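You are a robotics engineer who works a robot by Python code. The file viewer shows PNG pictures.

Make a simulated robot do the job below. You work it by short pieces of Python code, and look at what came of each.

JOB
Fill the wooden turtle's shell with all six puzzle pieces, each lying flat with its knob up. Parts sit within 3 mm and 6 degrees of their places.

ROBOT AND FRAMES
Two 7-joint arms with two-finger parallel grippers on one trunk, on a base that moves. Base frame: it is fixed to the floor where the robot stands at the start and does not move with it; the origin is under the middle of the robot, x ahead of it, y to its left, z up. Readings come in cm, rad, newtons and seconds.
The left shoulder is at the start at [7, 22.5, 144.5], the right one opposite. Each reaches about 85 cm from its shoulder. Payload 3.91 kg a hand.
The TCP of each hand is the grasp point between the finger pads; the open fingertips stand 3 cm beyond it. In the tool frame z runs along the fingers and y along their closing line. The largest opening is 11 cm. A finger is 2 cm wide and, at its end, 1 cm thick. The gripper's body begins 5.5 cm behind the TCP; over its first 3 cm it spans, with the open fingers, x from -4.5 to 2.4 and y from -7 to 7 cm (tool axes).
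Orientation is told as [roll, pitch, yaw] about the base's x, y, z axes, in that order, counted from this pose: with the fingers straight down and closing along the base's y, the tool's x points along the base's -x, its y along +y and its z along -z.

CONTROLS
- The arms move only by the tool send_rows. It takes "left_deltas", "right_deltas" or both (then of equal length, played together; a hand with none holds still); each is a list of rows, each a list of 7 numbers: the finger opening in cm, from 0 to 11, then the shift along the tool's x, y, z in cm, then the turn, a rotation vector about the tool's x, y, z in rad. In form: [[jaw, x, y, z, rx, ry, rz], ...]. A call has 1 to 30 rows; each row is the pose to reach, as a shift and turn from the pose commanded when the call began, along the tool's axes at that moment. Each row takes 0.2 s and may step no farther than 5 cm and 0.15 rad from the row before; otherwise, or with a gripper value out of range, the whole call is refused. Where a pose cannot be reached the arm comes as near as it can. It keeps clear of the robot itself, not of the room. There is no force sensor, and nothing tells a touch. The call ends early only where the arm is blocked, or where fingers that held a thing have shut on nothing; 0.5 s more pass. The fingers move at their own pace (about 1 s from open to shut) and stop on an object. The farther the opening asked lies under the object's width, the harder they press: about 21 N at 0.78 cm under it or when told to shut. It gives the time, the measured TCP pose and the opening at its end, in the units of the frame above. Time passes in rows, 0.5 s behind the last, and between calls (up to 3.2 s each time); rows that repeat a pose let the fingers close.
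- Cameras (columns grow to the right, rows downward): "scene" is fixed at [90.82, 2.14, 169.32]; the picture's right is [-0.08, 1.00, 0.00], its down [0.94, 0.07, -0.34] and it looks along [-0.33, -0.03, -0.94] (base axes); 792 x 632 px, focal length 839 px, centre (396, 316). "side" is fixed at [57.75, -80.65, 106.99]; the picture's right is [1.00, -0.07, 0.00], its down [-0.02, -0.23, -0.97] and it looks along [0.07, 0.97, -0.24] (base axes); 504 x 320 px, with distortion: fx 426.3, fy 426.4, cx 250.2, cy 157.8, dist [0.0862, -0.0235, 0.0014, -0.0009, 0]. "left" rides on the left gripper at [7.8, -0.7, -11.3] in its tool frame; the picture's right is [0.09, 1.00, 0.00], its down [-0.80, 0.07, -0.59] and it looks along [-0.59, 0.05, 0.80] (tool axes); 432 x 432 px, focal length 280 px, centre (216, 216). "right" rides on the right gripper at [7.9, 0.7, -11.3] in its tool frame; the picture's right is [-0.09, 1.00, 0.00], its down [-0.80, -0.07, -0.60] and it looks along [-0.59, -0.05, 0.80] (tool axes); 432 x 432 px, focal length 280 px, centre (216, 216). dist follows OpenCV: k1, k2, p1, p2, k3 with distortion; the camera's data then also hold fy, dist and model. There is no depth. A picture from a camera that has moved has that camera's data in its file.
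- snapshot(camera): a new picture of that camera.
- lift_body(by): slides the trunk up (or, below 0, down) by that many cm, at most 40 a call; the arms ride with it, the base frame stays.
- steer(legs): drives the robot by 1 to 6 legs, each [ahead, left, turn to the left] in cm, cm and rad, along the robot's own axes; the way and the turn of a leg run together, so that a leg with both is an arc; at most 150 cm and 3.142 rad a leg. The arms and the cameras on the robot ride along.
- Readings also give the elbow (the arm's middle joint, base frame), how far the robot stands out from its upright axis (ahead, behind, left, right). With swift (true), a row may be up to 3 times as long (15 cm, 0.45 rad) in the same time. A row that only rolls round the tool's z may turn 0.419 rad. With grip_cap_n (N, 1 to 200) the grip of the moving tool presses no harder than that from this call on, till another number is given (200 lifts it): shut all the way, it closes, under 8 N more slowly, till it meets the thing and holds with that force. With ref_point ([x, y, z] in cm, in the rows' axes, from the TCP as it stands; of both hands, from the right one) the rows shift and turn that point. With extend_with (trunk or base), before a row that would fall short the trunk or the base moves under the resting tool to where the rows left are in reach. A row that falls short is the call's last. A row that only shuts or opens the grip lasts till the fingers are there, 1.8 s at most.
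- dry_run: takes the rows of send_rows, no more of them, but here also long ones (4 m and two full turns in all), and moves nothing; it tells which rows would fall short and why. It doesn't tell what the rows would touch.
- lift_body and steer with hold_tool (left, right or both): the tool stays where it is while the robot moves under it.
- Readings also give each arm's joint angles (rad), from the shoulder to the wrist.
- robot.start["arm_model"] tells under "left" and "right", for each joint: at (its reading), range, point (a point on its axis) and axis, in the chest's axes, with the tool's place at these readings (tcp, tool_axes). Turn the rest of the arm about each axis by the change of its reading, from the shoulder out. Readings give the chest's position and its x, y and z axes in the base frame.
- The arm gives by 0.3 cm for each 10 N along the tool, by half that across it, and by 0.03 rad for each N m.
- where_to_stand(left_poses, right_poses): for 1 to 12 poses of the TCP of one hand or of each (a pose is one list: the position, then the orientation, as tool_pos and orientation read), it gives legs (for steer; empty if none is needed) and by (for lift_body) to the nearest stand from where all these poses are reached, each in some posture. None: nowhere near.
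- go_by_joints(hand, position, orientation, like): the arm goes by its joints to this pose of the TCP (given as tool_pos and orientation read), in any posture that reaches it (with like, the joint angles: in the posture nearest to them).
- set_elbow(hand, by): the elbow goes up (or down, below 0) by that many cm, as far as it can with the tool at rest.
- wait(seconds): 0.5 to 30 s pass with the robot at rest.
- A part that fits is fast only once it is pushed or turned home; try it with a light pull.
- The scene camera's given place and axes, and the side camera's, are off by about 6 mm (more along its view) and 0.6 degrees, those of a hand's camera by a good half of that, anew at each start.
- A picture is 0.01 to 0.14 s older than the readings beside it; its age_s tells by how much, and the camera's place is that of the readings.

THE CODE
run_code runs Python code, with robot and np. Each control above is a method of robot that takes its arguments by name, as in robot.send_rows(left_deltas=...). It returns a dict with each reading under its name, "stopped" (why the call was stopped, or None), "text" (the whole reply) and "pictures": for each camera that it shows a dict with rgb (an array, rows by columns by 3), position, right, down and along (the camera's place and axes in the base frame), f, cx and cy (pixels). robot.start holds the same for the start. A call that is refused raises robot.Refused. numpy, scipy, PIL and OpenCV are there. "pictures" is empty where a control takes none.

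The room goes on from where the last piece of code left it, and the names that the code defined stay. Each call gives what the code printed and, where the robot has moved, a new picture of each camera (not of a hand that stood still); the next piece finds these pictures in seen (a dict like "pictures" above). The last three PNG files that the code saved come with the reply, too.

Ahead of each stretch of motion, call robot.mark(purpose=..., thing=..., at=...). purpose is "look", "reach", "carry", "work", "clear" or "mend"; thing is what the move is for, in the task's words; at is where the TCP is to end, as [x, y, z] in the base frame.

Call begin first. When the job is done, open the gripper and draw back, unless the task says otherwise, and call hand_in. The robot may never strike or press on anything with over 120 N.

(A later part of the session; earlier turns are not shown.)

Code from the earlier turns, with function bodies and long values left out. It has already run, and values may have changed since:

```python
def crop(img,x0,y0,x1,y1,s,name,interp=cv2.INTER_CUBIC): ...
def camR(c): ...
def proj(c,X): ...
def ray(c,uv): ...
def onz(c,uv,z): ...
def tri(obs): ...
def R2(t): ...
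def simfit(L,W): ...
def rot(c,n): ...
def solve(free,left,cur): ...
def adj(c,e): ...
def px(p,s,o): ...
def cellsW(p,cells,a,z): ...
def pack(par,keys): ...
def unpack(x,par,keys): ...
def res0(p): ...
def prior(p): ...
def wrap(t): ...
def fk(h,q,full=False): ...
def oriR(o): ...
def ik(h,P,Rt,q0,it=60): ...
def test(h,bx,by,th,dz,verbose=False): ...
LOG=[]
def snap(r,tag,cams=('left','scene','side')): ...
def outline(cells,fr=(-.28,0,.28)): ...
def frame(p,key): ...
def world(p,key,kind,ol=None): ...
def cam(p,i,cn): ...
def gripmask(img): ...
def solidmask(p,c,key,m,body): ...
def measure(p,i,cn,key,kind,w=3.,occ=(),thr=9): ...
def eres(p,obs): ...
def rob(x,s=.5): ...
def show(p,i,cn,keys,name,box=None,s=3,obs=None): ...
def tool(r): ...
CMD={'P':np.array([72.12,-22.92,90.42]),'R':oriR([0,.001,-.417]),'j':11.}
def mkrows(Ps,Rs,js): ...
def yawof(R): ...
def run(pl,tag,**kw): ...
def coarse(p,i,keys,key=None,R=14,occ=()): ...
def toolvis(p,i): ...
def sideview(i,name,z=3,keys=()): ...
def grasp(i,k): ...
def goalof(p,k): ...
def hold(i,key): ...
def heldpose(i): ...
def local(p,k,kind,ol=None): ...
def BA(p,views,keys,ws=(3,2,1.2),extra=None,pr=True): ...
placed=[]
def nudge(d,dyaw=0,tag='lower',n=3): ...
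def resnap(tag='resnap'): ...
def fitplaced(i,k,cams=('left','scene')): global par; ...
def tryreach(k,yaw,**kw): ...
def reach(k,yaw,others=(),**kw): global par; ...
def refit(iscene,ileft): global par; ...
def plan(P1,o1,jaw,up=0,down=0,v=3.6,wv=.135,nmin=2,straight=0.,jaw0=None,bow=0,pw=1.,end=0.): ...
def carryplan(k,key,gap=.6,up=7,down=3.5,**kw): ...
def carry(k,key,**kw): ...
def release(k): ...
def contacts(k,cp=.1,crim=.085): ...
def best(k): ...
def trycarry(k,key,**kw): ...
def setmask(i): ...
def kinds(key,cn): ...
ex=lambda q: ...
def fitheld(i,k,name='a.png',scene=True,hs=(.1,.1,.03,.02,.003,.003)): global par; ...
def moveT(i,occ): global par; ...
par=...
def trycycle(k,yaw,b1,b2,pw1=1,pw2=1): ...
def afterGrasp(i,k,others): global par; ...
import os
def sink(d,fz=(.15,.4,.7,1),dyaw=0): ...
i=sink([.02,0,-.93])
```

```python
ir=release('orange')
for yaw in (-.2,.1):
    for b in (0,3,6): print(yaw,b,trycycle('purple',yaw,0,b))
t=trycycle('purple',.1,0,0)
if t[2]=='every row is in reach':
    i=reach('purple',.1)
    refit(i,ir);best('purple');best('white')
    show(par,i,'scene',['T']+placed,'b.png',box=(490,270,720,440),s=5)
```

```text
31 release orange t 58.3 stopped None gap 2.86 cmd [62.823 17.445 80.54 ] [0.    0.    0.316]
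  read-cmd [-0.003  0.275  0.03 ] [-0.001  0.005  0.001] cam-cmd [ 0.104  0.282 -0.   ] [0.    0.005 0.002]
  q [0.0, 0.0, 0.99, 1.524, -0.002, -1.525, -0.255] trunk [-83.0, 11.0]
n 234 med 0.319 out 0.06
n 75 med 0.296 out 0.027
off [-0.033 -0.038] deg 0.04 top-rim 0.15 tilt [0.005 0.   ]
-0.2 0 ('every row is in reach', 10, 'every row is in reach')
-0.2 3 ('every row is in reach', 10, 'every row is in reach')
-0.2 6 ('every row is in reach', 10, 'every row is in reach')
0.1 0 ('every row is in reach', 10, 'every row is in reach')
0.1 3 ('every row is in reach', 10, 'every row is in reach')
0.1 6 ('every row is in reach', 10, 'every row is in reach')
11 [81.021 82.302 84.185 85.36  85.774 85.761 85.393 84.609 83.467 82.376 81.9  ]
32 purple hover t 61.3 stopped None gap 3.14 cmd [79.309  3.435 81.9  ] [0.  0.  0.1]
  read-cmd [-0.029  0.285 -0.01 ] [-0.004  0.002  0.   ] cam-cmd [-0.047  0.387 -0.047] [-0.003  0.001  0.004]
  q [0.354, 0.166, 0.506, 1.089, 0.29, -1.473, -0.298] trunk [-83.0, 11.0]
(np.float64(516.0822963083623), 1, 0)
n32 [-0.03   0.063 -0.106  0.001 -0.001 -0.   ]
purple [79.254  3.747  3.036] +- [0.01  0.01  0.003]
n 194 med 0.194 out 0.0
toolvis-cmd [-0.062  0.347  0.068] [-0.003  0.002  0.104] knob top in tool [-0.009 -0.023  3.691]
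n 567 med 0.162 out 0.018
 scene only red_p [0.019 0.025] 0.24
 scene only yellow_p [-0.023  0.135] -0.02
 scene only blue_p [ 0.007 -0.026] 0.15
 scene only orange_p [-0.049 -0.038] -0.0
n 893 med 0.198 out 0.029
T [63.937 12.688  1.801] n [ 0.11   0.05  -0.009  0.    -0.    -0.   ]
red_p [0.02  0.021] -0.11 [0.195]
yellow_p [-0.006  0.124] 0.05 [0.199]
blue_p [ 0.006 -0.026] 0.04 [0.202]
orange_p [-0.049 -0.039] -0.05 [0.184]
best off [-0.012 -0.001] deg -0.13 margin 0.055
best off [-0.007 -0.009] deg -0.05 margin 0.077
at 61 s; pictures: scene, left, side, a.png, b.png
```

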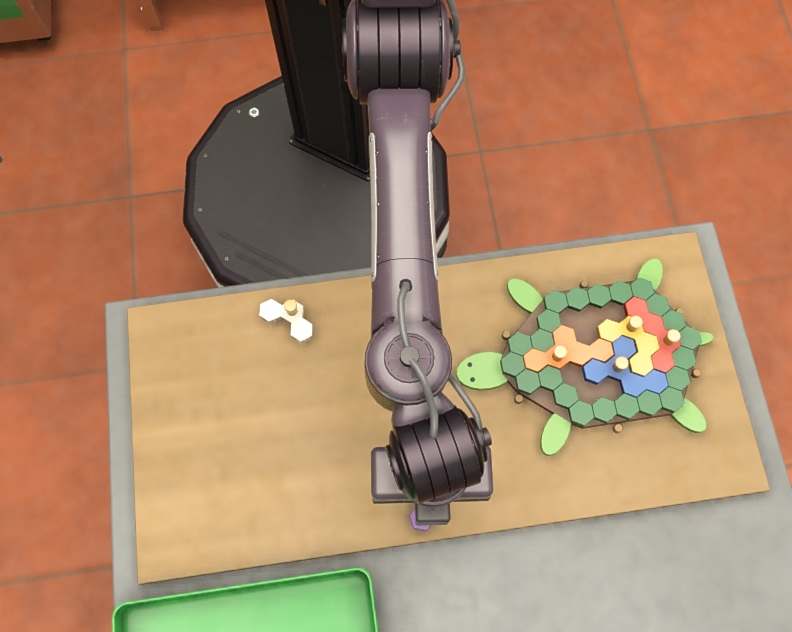

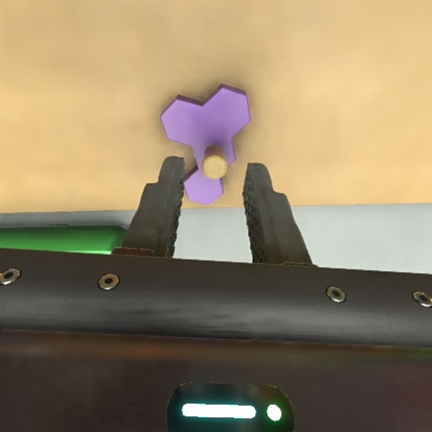

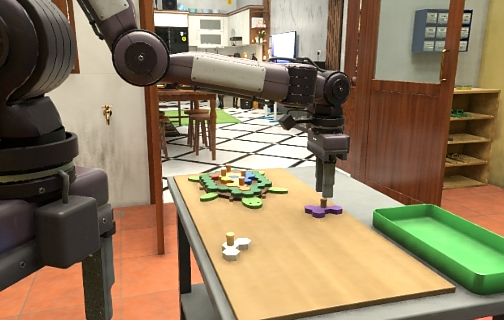

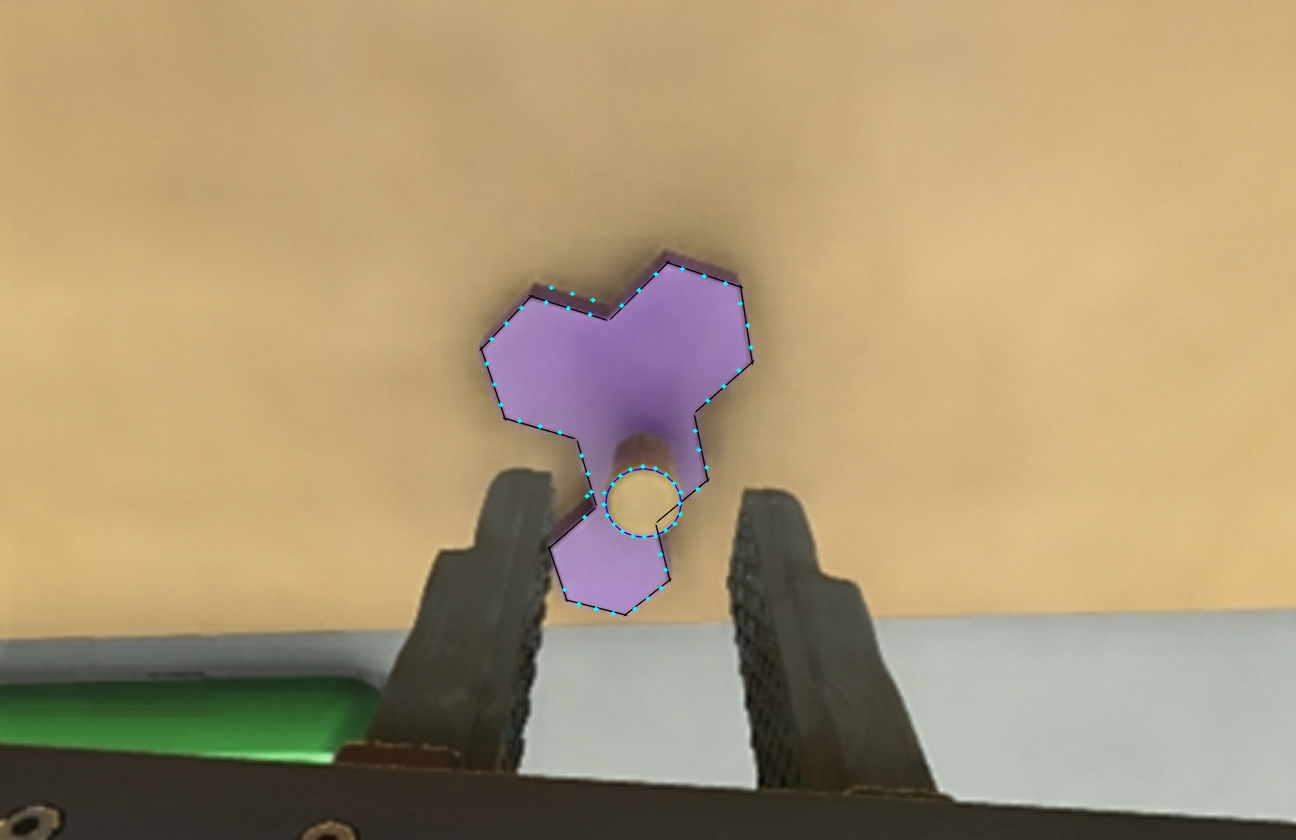

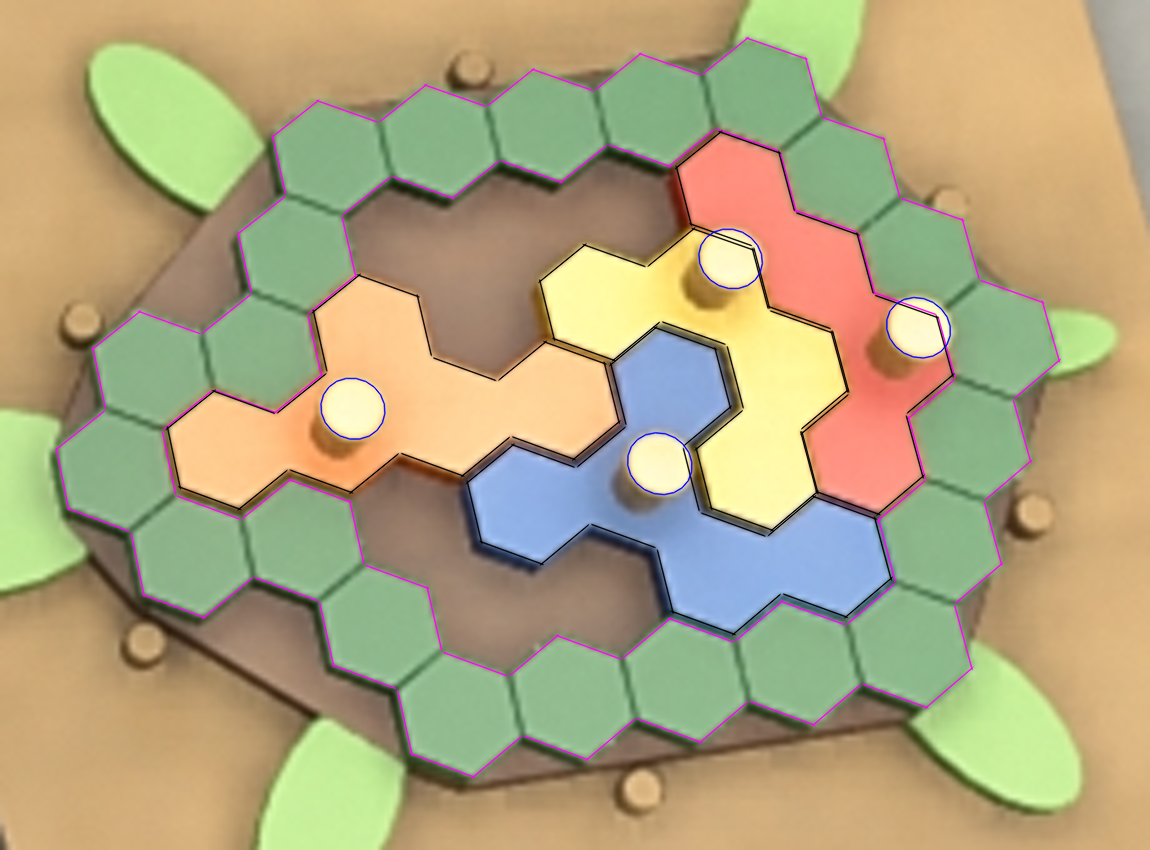

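```python
i=grasp(32,'purple');afterGrasp(i,'purple',[])
assert 1.2<LOG[i]['r']['left_finger_gap']<1.5
OFFT=np.array([.06,.34,.02])
i=carry('purple','purple_g',gap=.9)
```

```text
delta [ 0.084  0.018 -2.391]
33 purple grasp t 63.0 stopped None gap 1.35 cmd [79.393  3.453 79.509] [0.  0.  0.1]
  read-cmd [ 0.107  0.267 -0.019] [0.004 0.004 0.003] cam-cmd [ 0.12   0.254 -0.005] [0.004 0.004 0.003]
  q [0.382, 0.173, 0.515, 0.983, 0.276, -1.393, -0.29] trunk [-83.0, 11.0]
(np.float64(331.7200603050445), -2, 2)
n33 [ 0.075  0.081 -0.02  -0.     0.    -0.001]
purple_g [79.344  3.803  3.048] +- [0.027 0.027 0.004]
n 57 med 0.33 out 0.14
toolvis-cmd [0.16  0.34  0.062] [0.004 0.003 0.004] moved [0.09  0.055 0.012]
in tool [0.196 0.019 3.241] [168.694  -0.194  -0.209]
19 turn 108.5 z [80.  81.4 83.5 84.7 85.4 85.8 86.1 86.3 86.4 86.5 86.4 86.3 86.1 85.9 85.5 85.  84.1 82.7 82.2] knob clearance [21.73  4.88  0.63  2.99  1.61]
34 purple over place t 67.6 stopped None gap 1.35 cmd [57.073 21.629 82.214] [0.    0.    1.994]
  read-cmd [0.037 0.191 0.146] [ 0.002 -0.005 -0.006] cam-cmd [-0.061  0.267  0.057] [ 0.002 -0.006 -0.007]
  q [-0.016, -0.021, 1.031, 1.595, 0.712, -1.567, 0.661] trunk [-83.0, 11.0]
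n 327 med 0.264 out 0.024
n 64 med 0.312 out 0.094
n 44 med 0.432 out 0.068
toolvis-cmd [-0.027  0.301  0.05 ] [ 0.002 -0.003 -0.003]
rigid off [-0.092 -0.026] deg -0.42 top-rim 1.955 tilt [0.007 0.002]
free  off [-0.062  0.017] deg -0.99 top-rim 1.981 tilt [0.027 0.007]
tight off [-0.071 -0.006] deg -0.41 top-rim 1.957 tilt [0.007 0.003]
best off [-0.012 -0.001] deg -0.13 margin 0.055
need [0.059 0.005 0.005] margins now [-0.003  0.007  0.008] [('T', (2, 2), 163), ('T', (2, 2), -137), ('T', (2, 2), 163)]
at 68 s; pictures: scene, left, side, a.png, b.png, c.png
```

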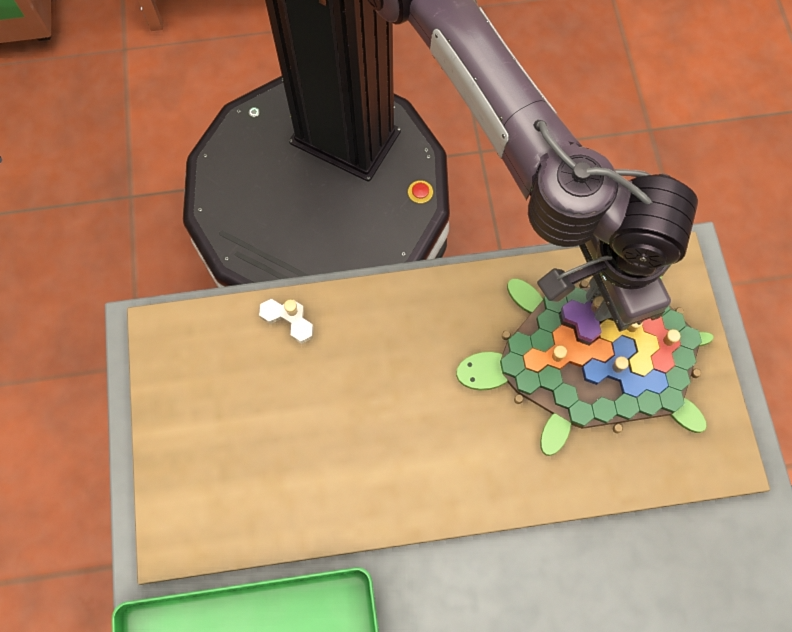

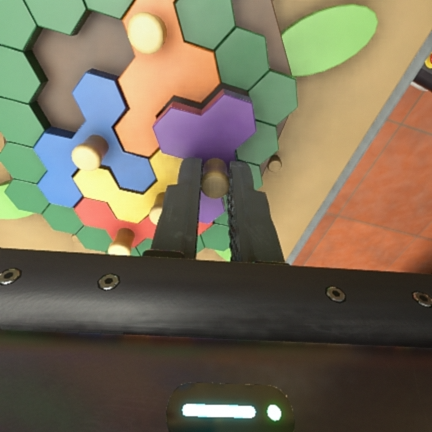

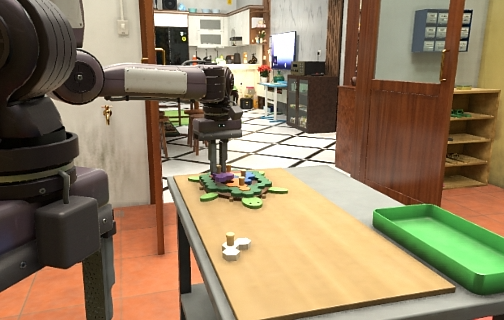

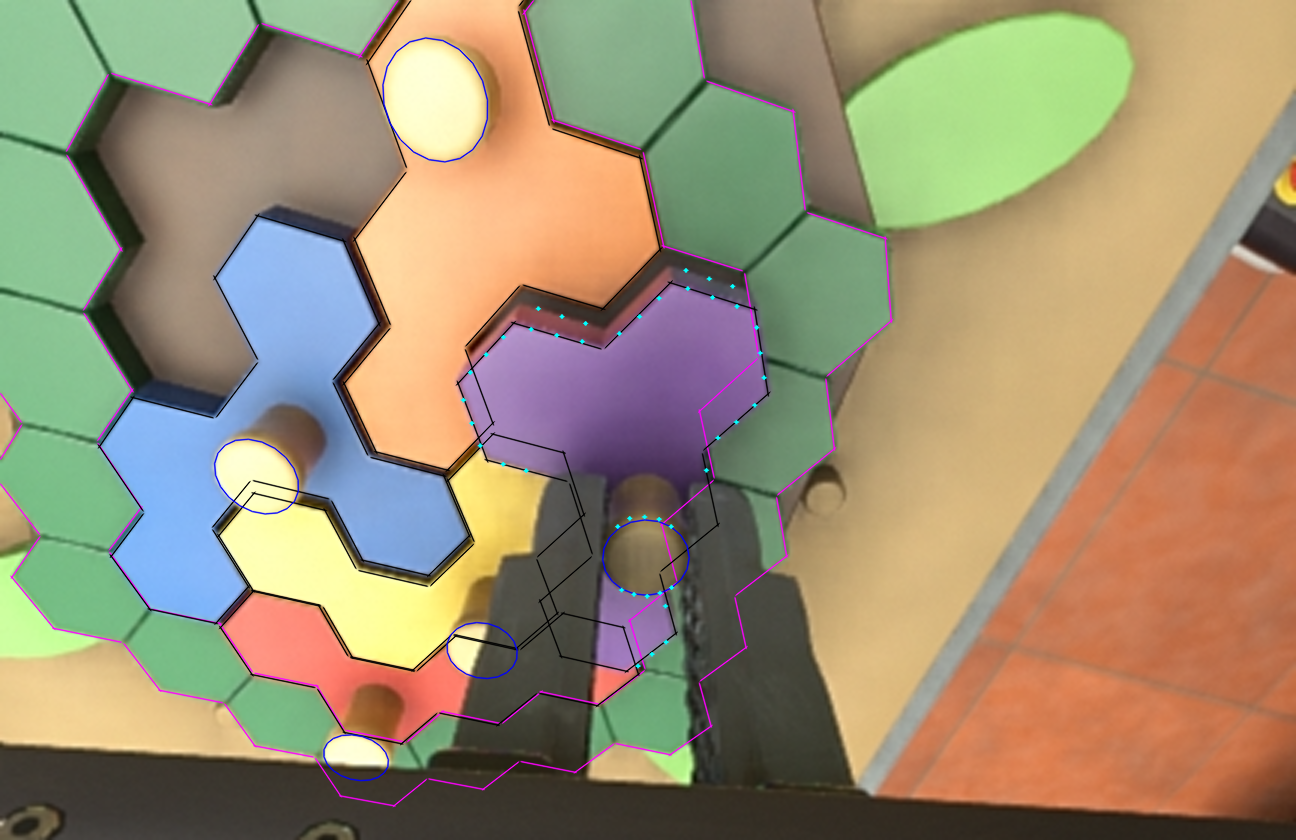

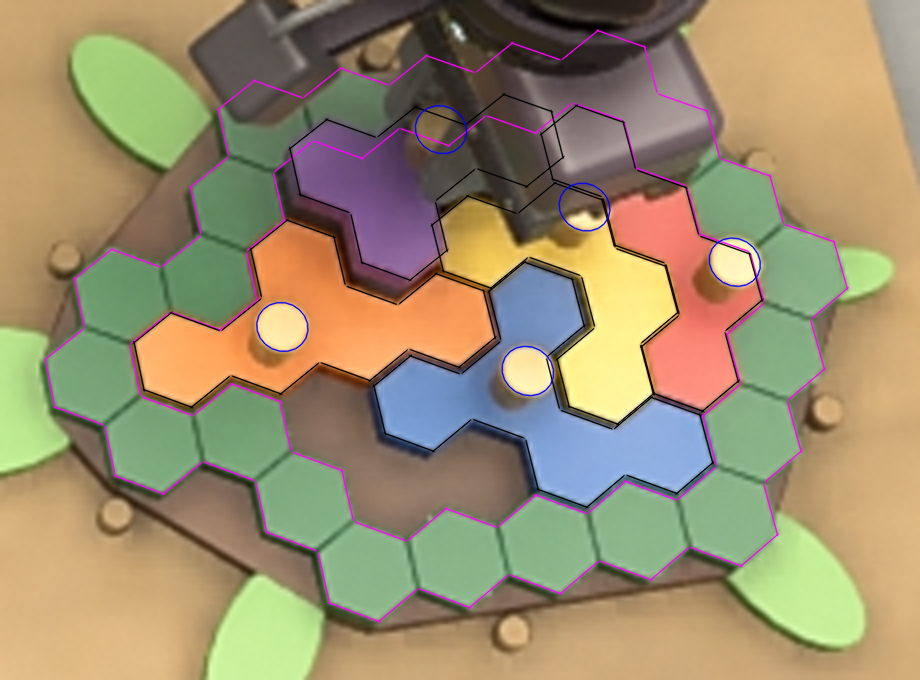

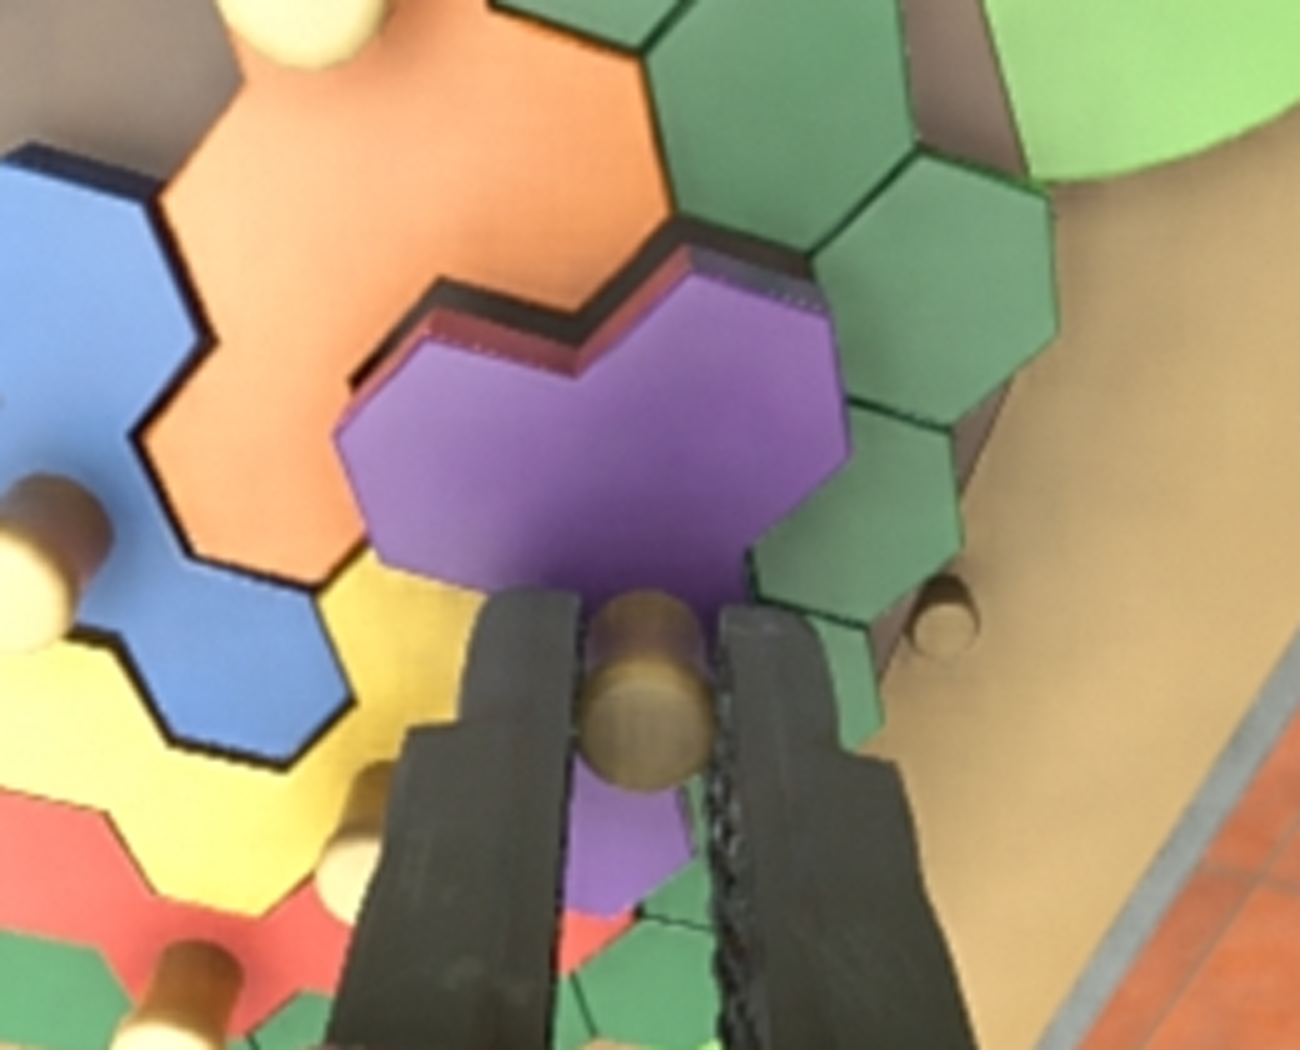

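```python
measure0=measure
def measure(p,i,cn,key,kind,w=3.,occ=(),thr=7):
    o=measure0(p,i,cn,key,kind,w,occ,thr)
    if o and kind=='knob' and cn=='left' and key[-2:] in ('_h','_g'):
        m=o['n'][:,1]>0
        if m.sum()<2: return None
        o.update(idx=o['idx'][m],n=o['n'][m],uv=o['uv'][m])
    return o
hold(34,'purple_h')
i=nudge([.035,.0,-.62],dyaw=.004,n=3)
fitheld(i,'purple')
```

```text
in tool [ 0.186 -0.008  3.239] [168.701  -0.257  -0.17 ]
35 lower t 68.4 stopped None gap 1.35 cmd [57.108 21.629 81.594] [0.    0.    1.998]
  read-cmd [ 0.082  0.181 -0.004] [ 0.004 -0.005 -0.   ] cam-cmd [-0.035  0.3    0.01 ] [ 0.004 -0.005 -0.001]
  q [0.0, -0.023, 1.044, 1.571, 0.709, -1.545, 0.663] trunk [-83.0, 11.0]
n 303 med 0.295 out 0.05
n 56 med 0.241 out 0.018
n 38 med 0.393 out 0.053
toolvis-cmd [ 0.043  0.306 -0.02 ] [ 0.004 -0.002  0.001]
rigid off [ 0.033 -0.006] deg 0.07 top-rim 1.267 tilt [0.005 0.004]
free  off [ 0.028 -0.047] deg 0.11 top-rim 1.341 tilt [ 0.005 -0.005]
tight off [ 0.02  -0.017] deg 0.08 top-rim 1.281 tilt [0.005 0.004]
best off [-0.012 -0.001] deg -0.13 margin 0.055
need [-0.032  0.016 -0.004] margins now [0.034 0.036 0.037] [('orange_p', (3, 1), 43), ('orange_p', (2, 2), -17), ('orange_p', (3, 1), 43)]
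at 68 s; pictures: scene, left, side, a.png, b.png, c.png
```

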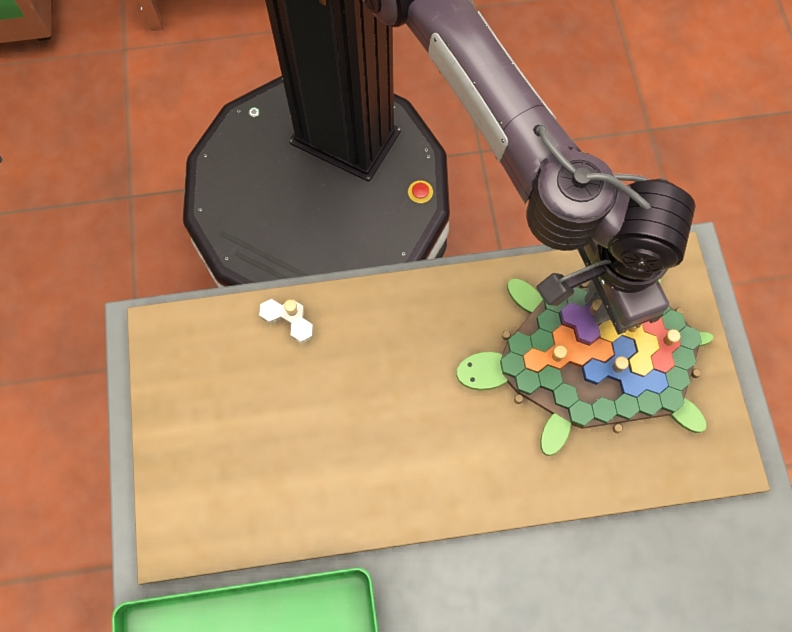

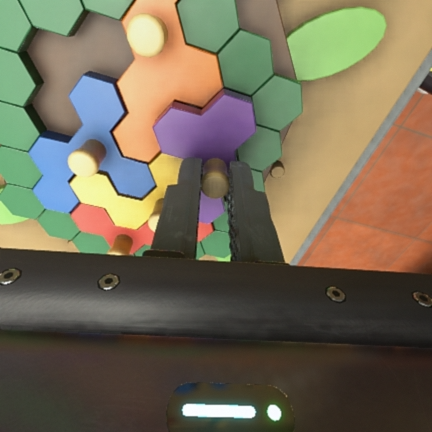

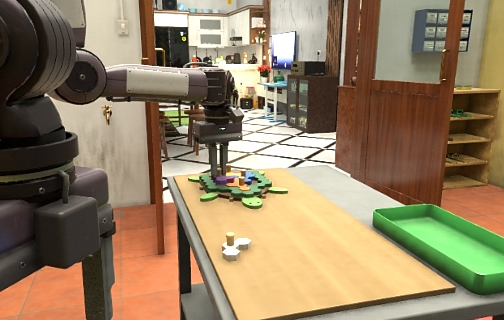

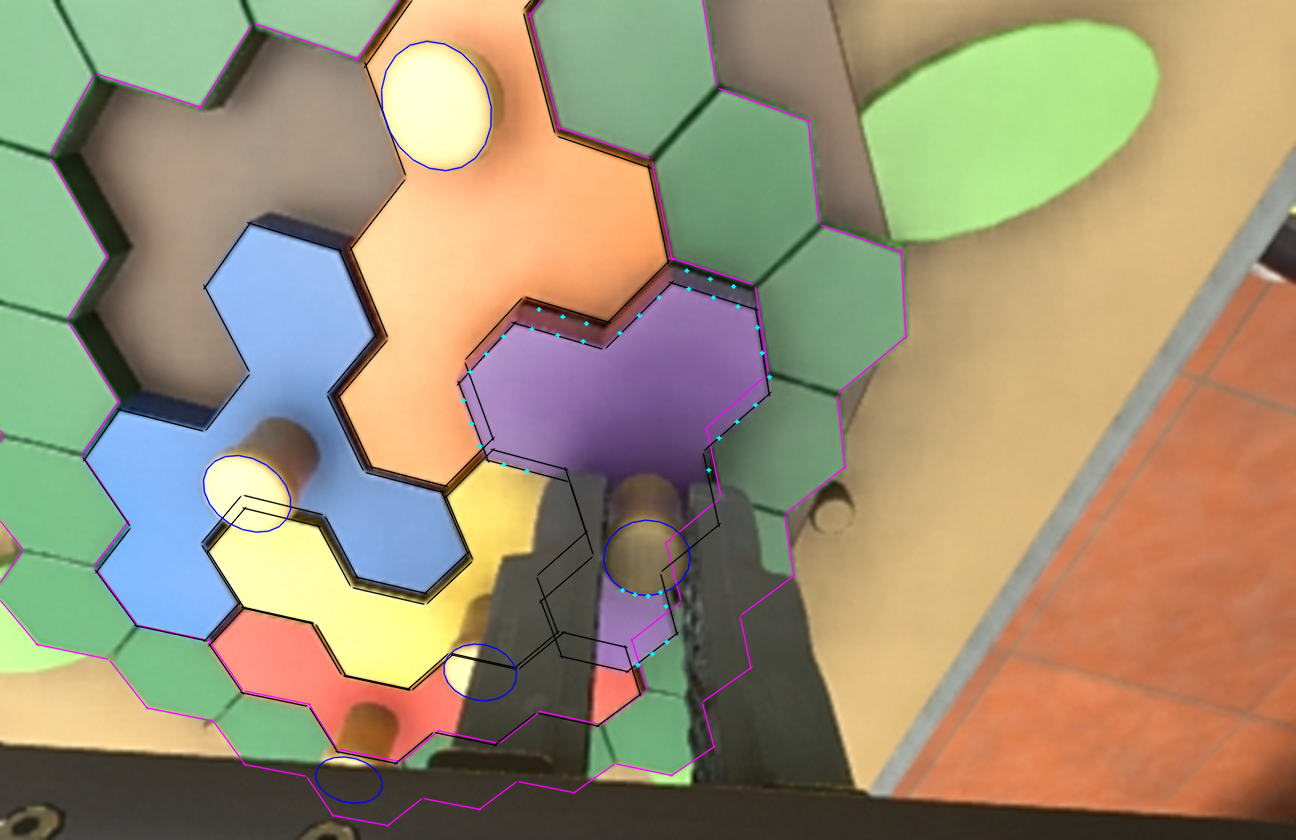

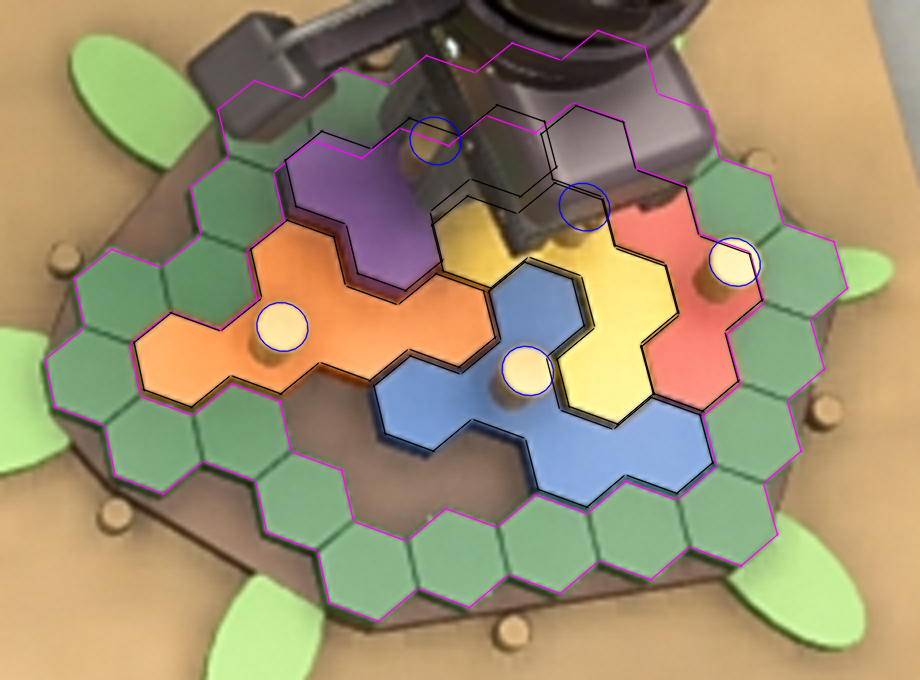

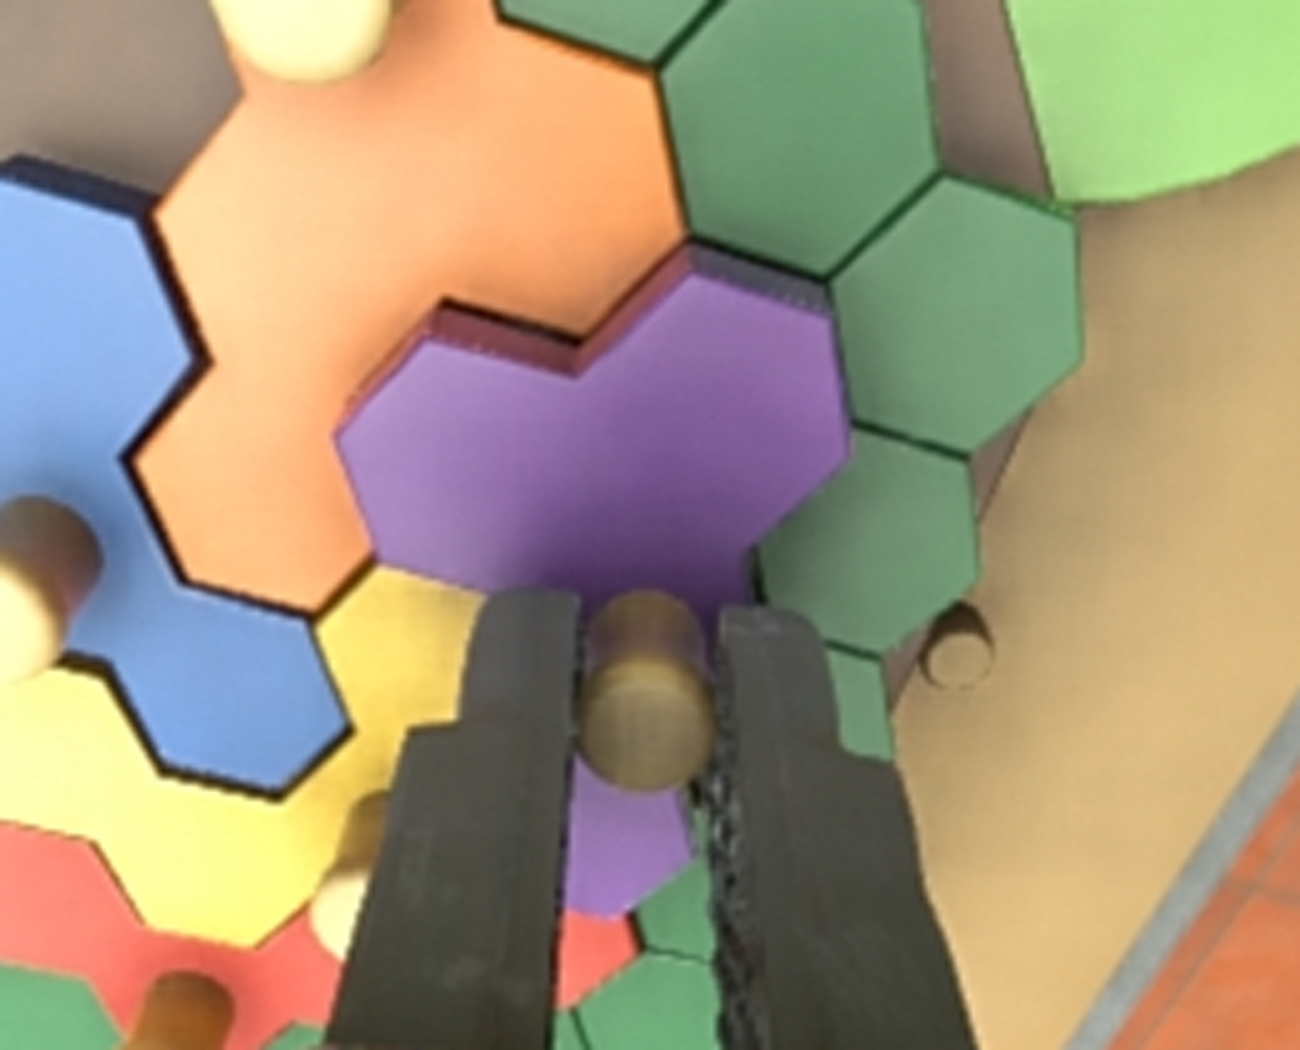

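```python
i=nudge([-.045,.025,-.06],n=1)
fitheld(i,'purple')
```

```text
36 lower t 68.8 stopped None gap 1.35 cmd [57.063 21.654 81.534] [0.    0.    1.998]
  read-cmd [0.057 0.266 0.066] [ 0.004 -0.005 -0.   ] cam-cmd [0.038 0.311 0.124] [ 0.003 -0.006 -0.   ]
  q [0.0, -0.024, 1.045, 1.573, 0.709, -1.545, 0.661] trunk [-83.0, 11.0]
n 307 med 0.252 out 0.036
n 56 med 0.325 out 0.018
n 39 med 0.297 out 0.077
toolvis-cmd [0.013 0.315 0.047] [ 0.004 -0.003  0.001]
rigid off [-0.044  0.03 ] deg 0.09 top-rim 1.273 tilt [0.006 0.004]
free  off [-0.046  0.011] deg 0.34 top-rim 1.308 tilt [-0.005  0.016]
tight off [-0.049  0.03 ] deg 0.03 top-rim 1.281 tilt [0.006 0.004]
best off [-0.012 -0.001] deg -0.13 margin 0.055
need [ 0.037 -0.031 -0.003] margins now [0.027 0.028 0.029] [('T', (4, 2), 163), ('T', (4, 2), 163), ('T', (3, 2), 163)]
at 69 s; pictures: scene, side, a.png, b.png, c.png
```

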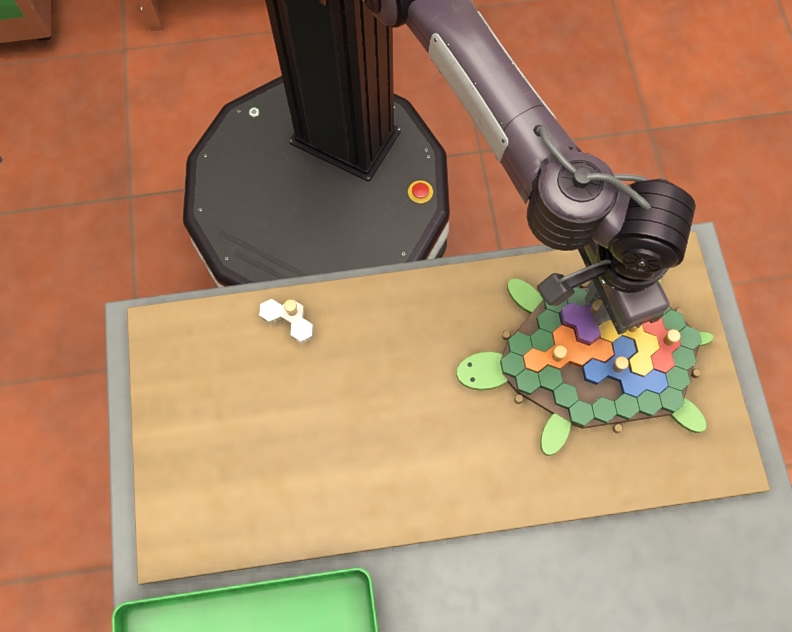

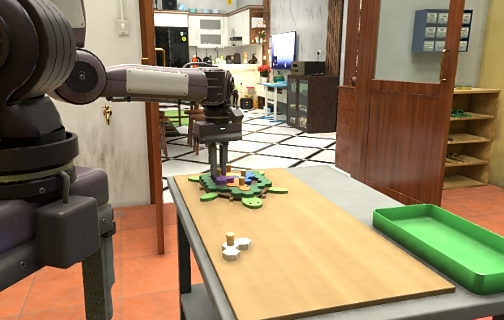

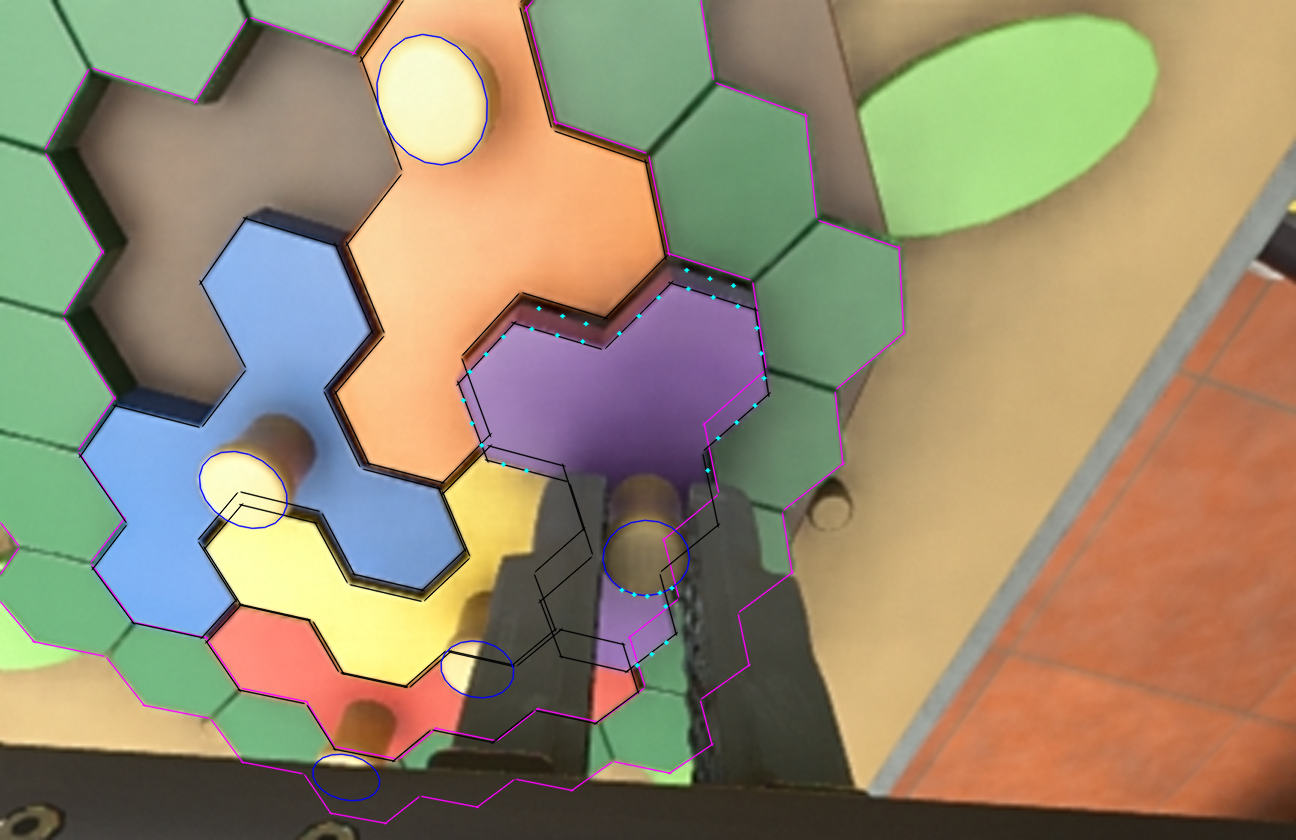

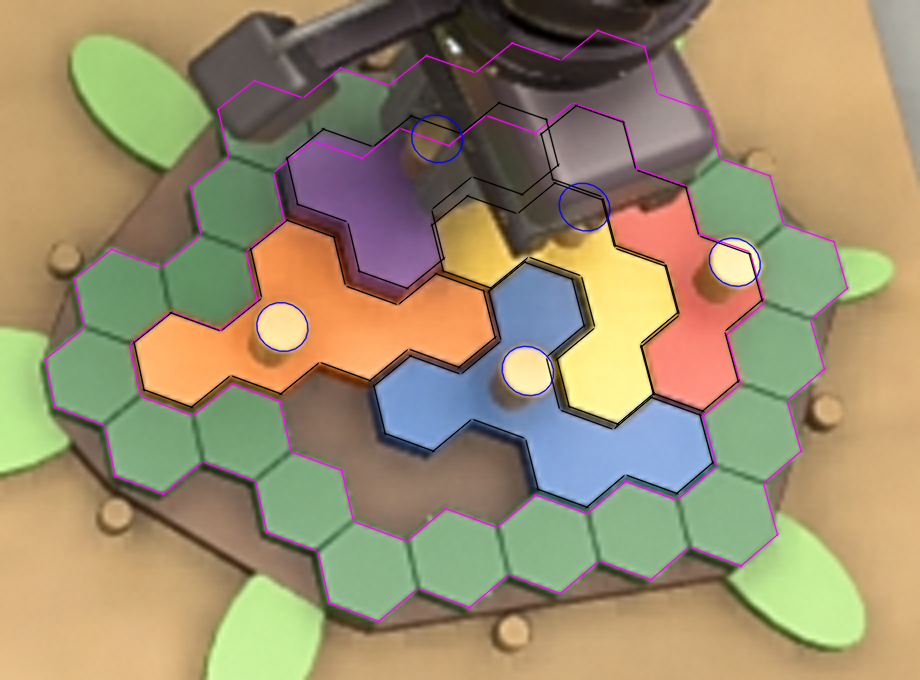

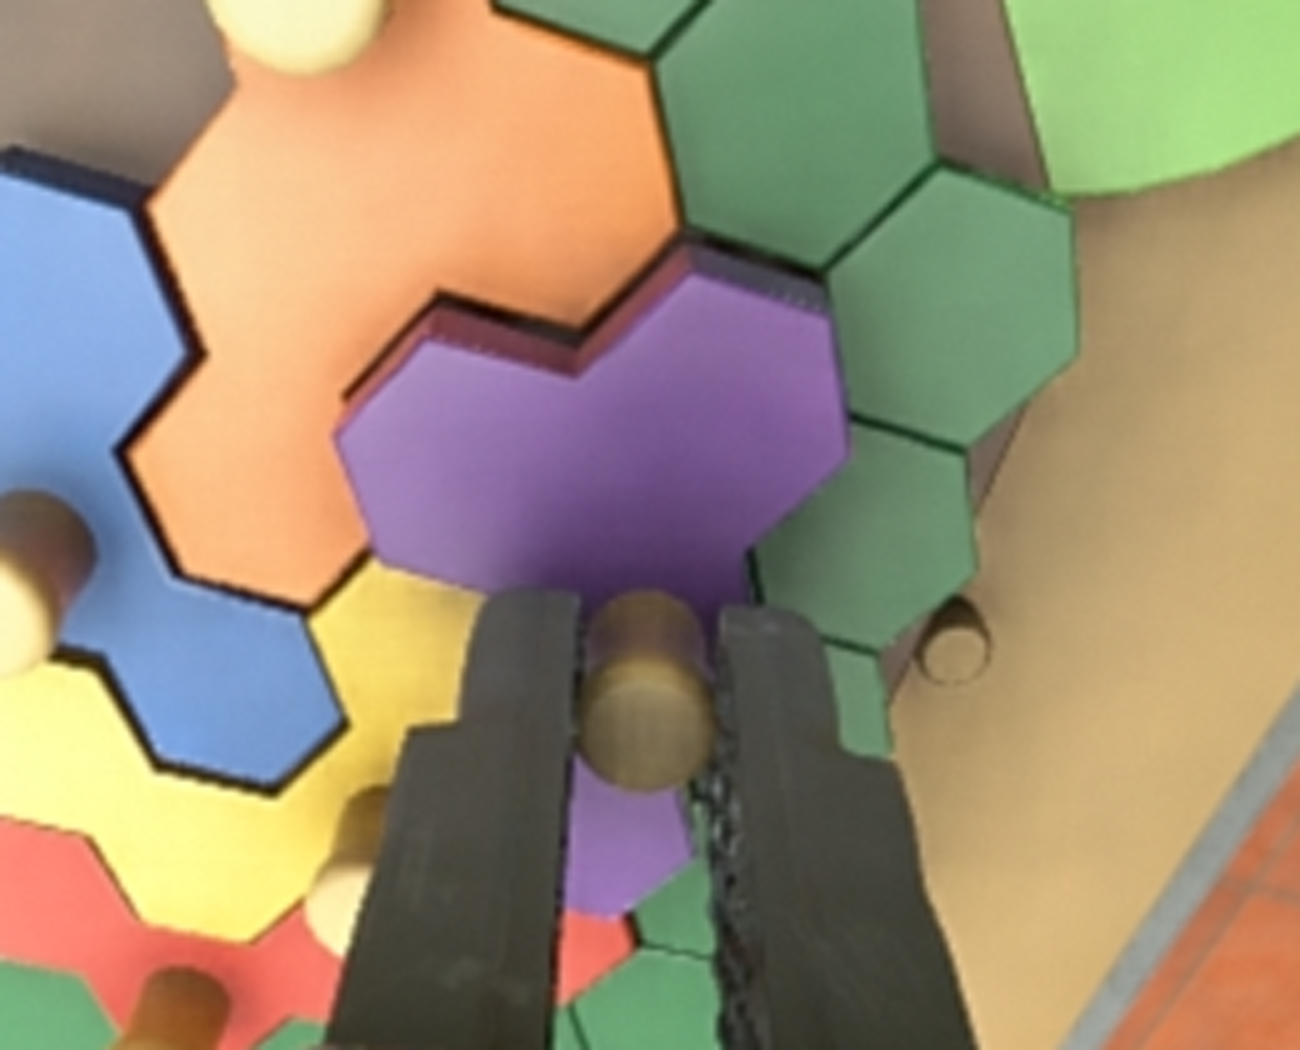

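```python
i=sink([0,0,-1.0])
fitheld(i,'purple')
```

```text
37 lower t 69.9 stopped None gap 1.35 cmd [57.063 21.654 80.534] [0.    0.    1.998]
  read-cmd [0.027 0.356 0.126] [ 0.004 -0.005 -0.   ] cam-cmd [ 0.058  0.358 -0.075] [ 0.003 -0.006 -0.002]
  q [0.023, -0.031, 1.073, 1.539, 0.693, -1.51, 0.649] trunk [-83.0, 11.0]
n 283 med 0.29 out 0.042
n 57 med 0.22 out 0.053
n 39 med 0.188 out 0.077
toolvis-cmd [-0.024  0.377 -0.016] [ 0.005 -0.003  0.002]
rigid off [-0.083  0.093] deg 0.1 top-rim 0.21 tilt [0.006 0.005]
free  off [-0.076  0.07 ] deg 0.09 top-rim 0.23 tilt [-0.007  0.005]
tight off [-0.077  0.083] deg -0.08 top-rim 0.217 tilt [0.006 0.005]
best off [-0.012 -0.001] deg -0.13 margin 0.055
need [ 0.065 -0.084 -0.001] margins now [-0.017 -0.015 -0.014] [('T', (2, 2), 163), ('T', (2, 2), 163), ('T', (3, 2), 163)]
at 70 s; pictures: scene, left, side, a.png, b.png, c.png
```

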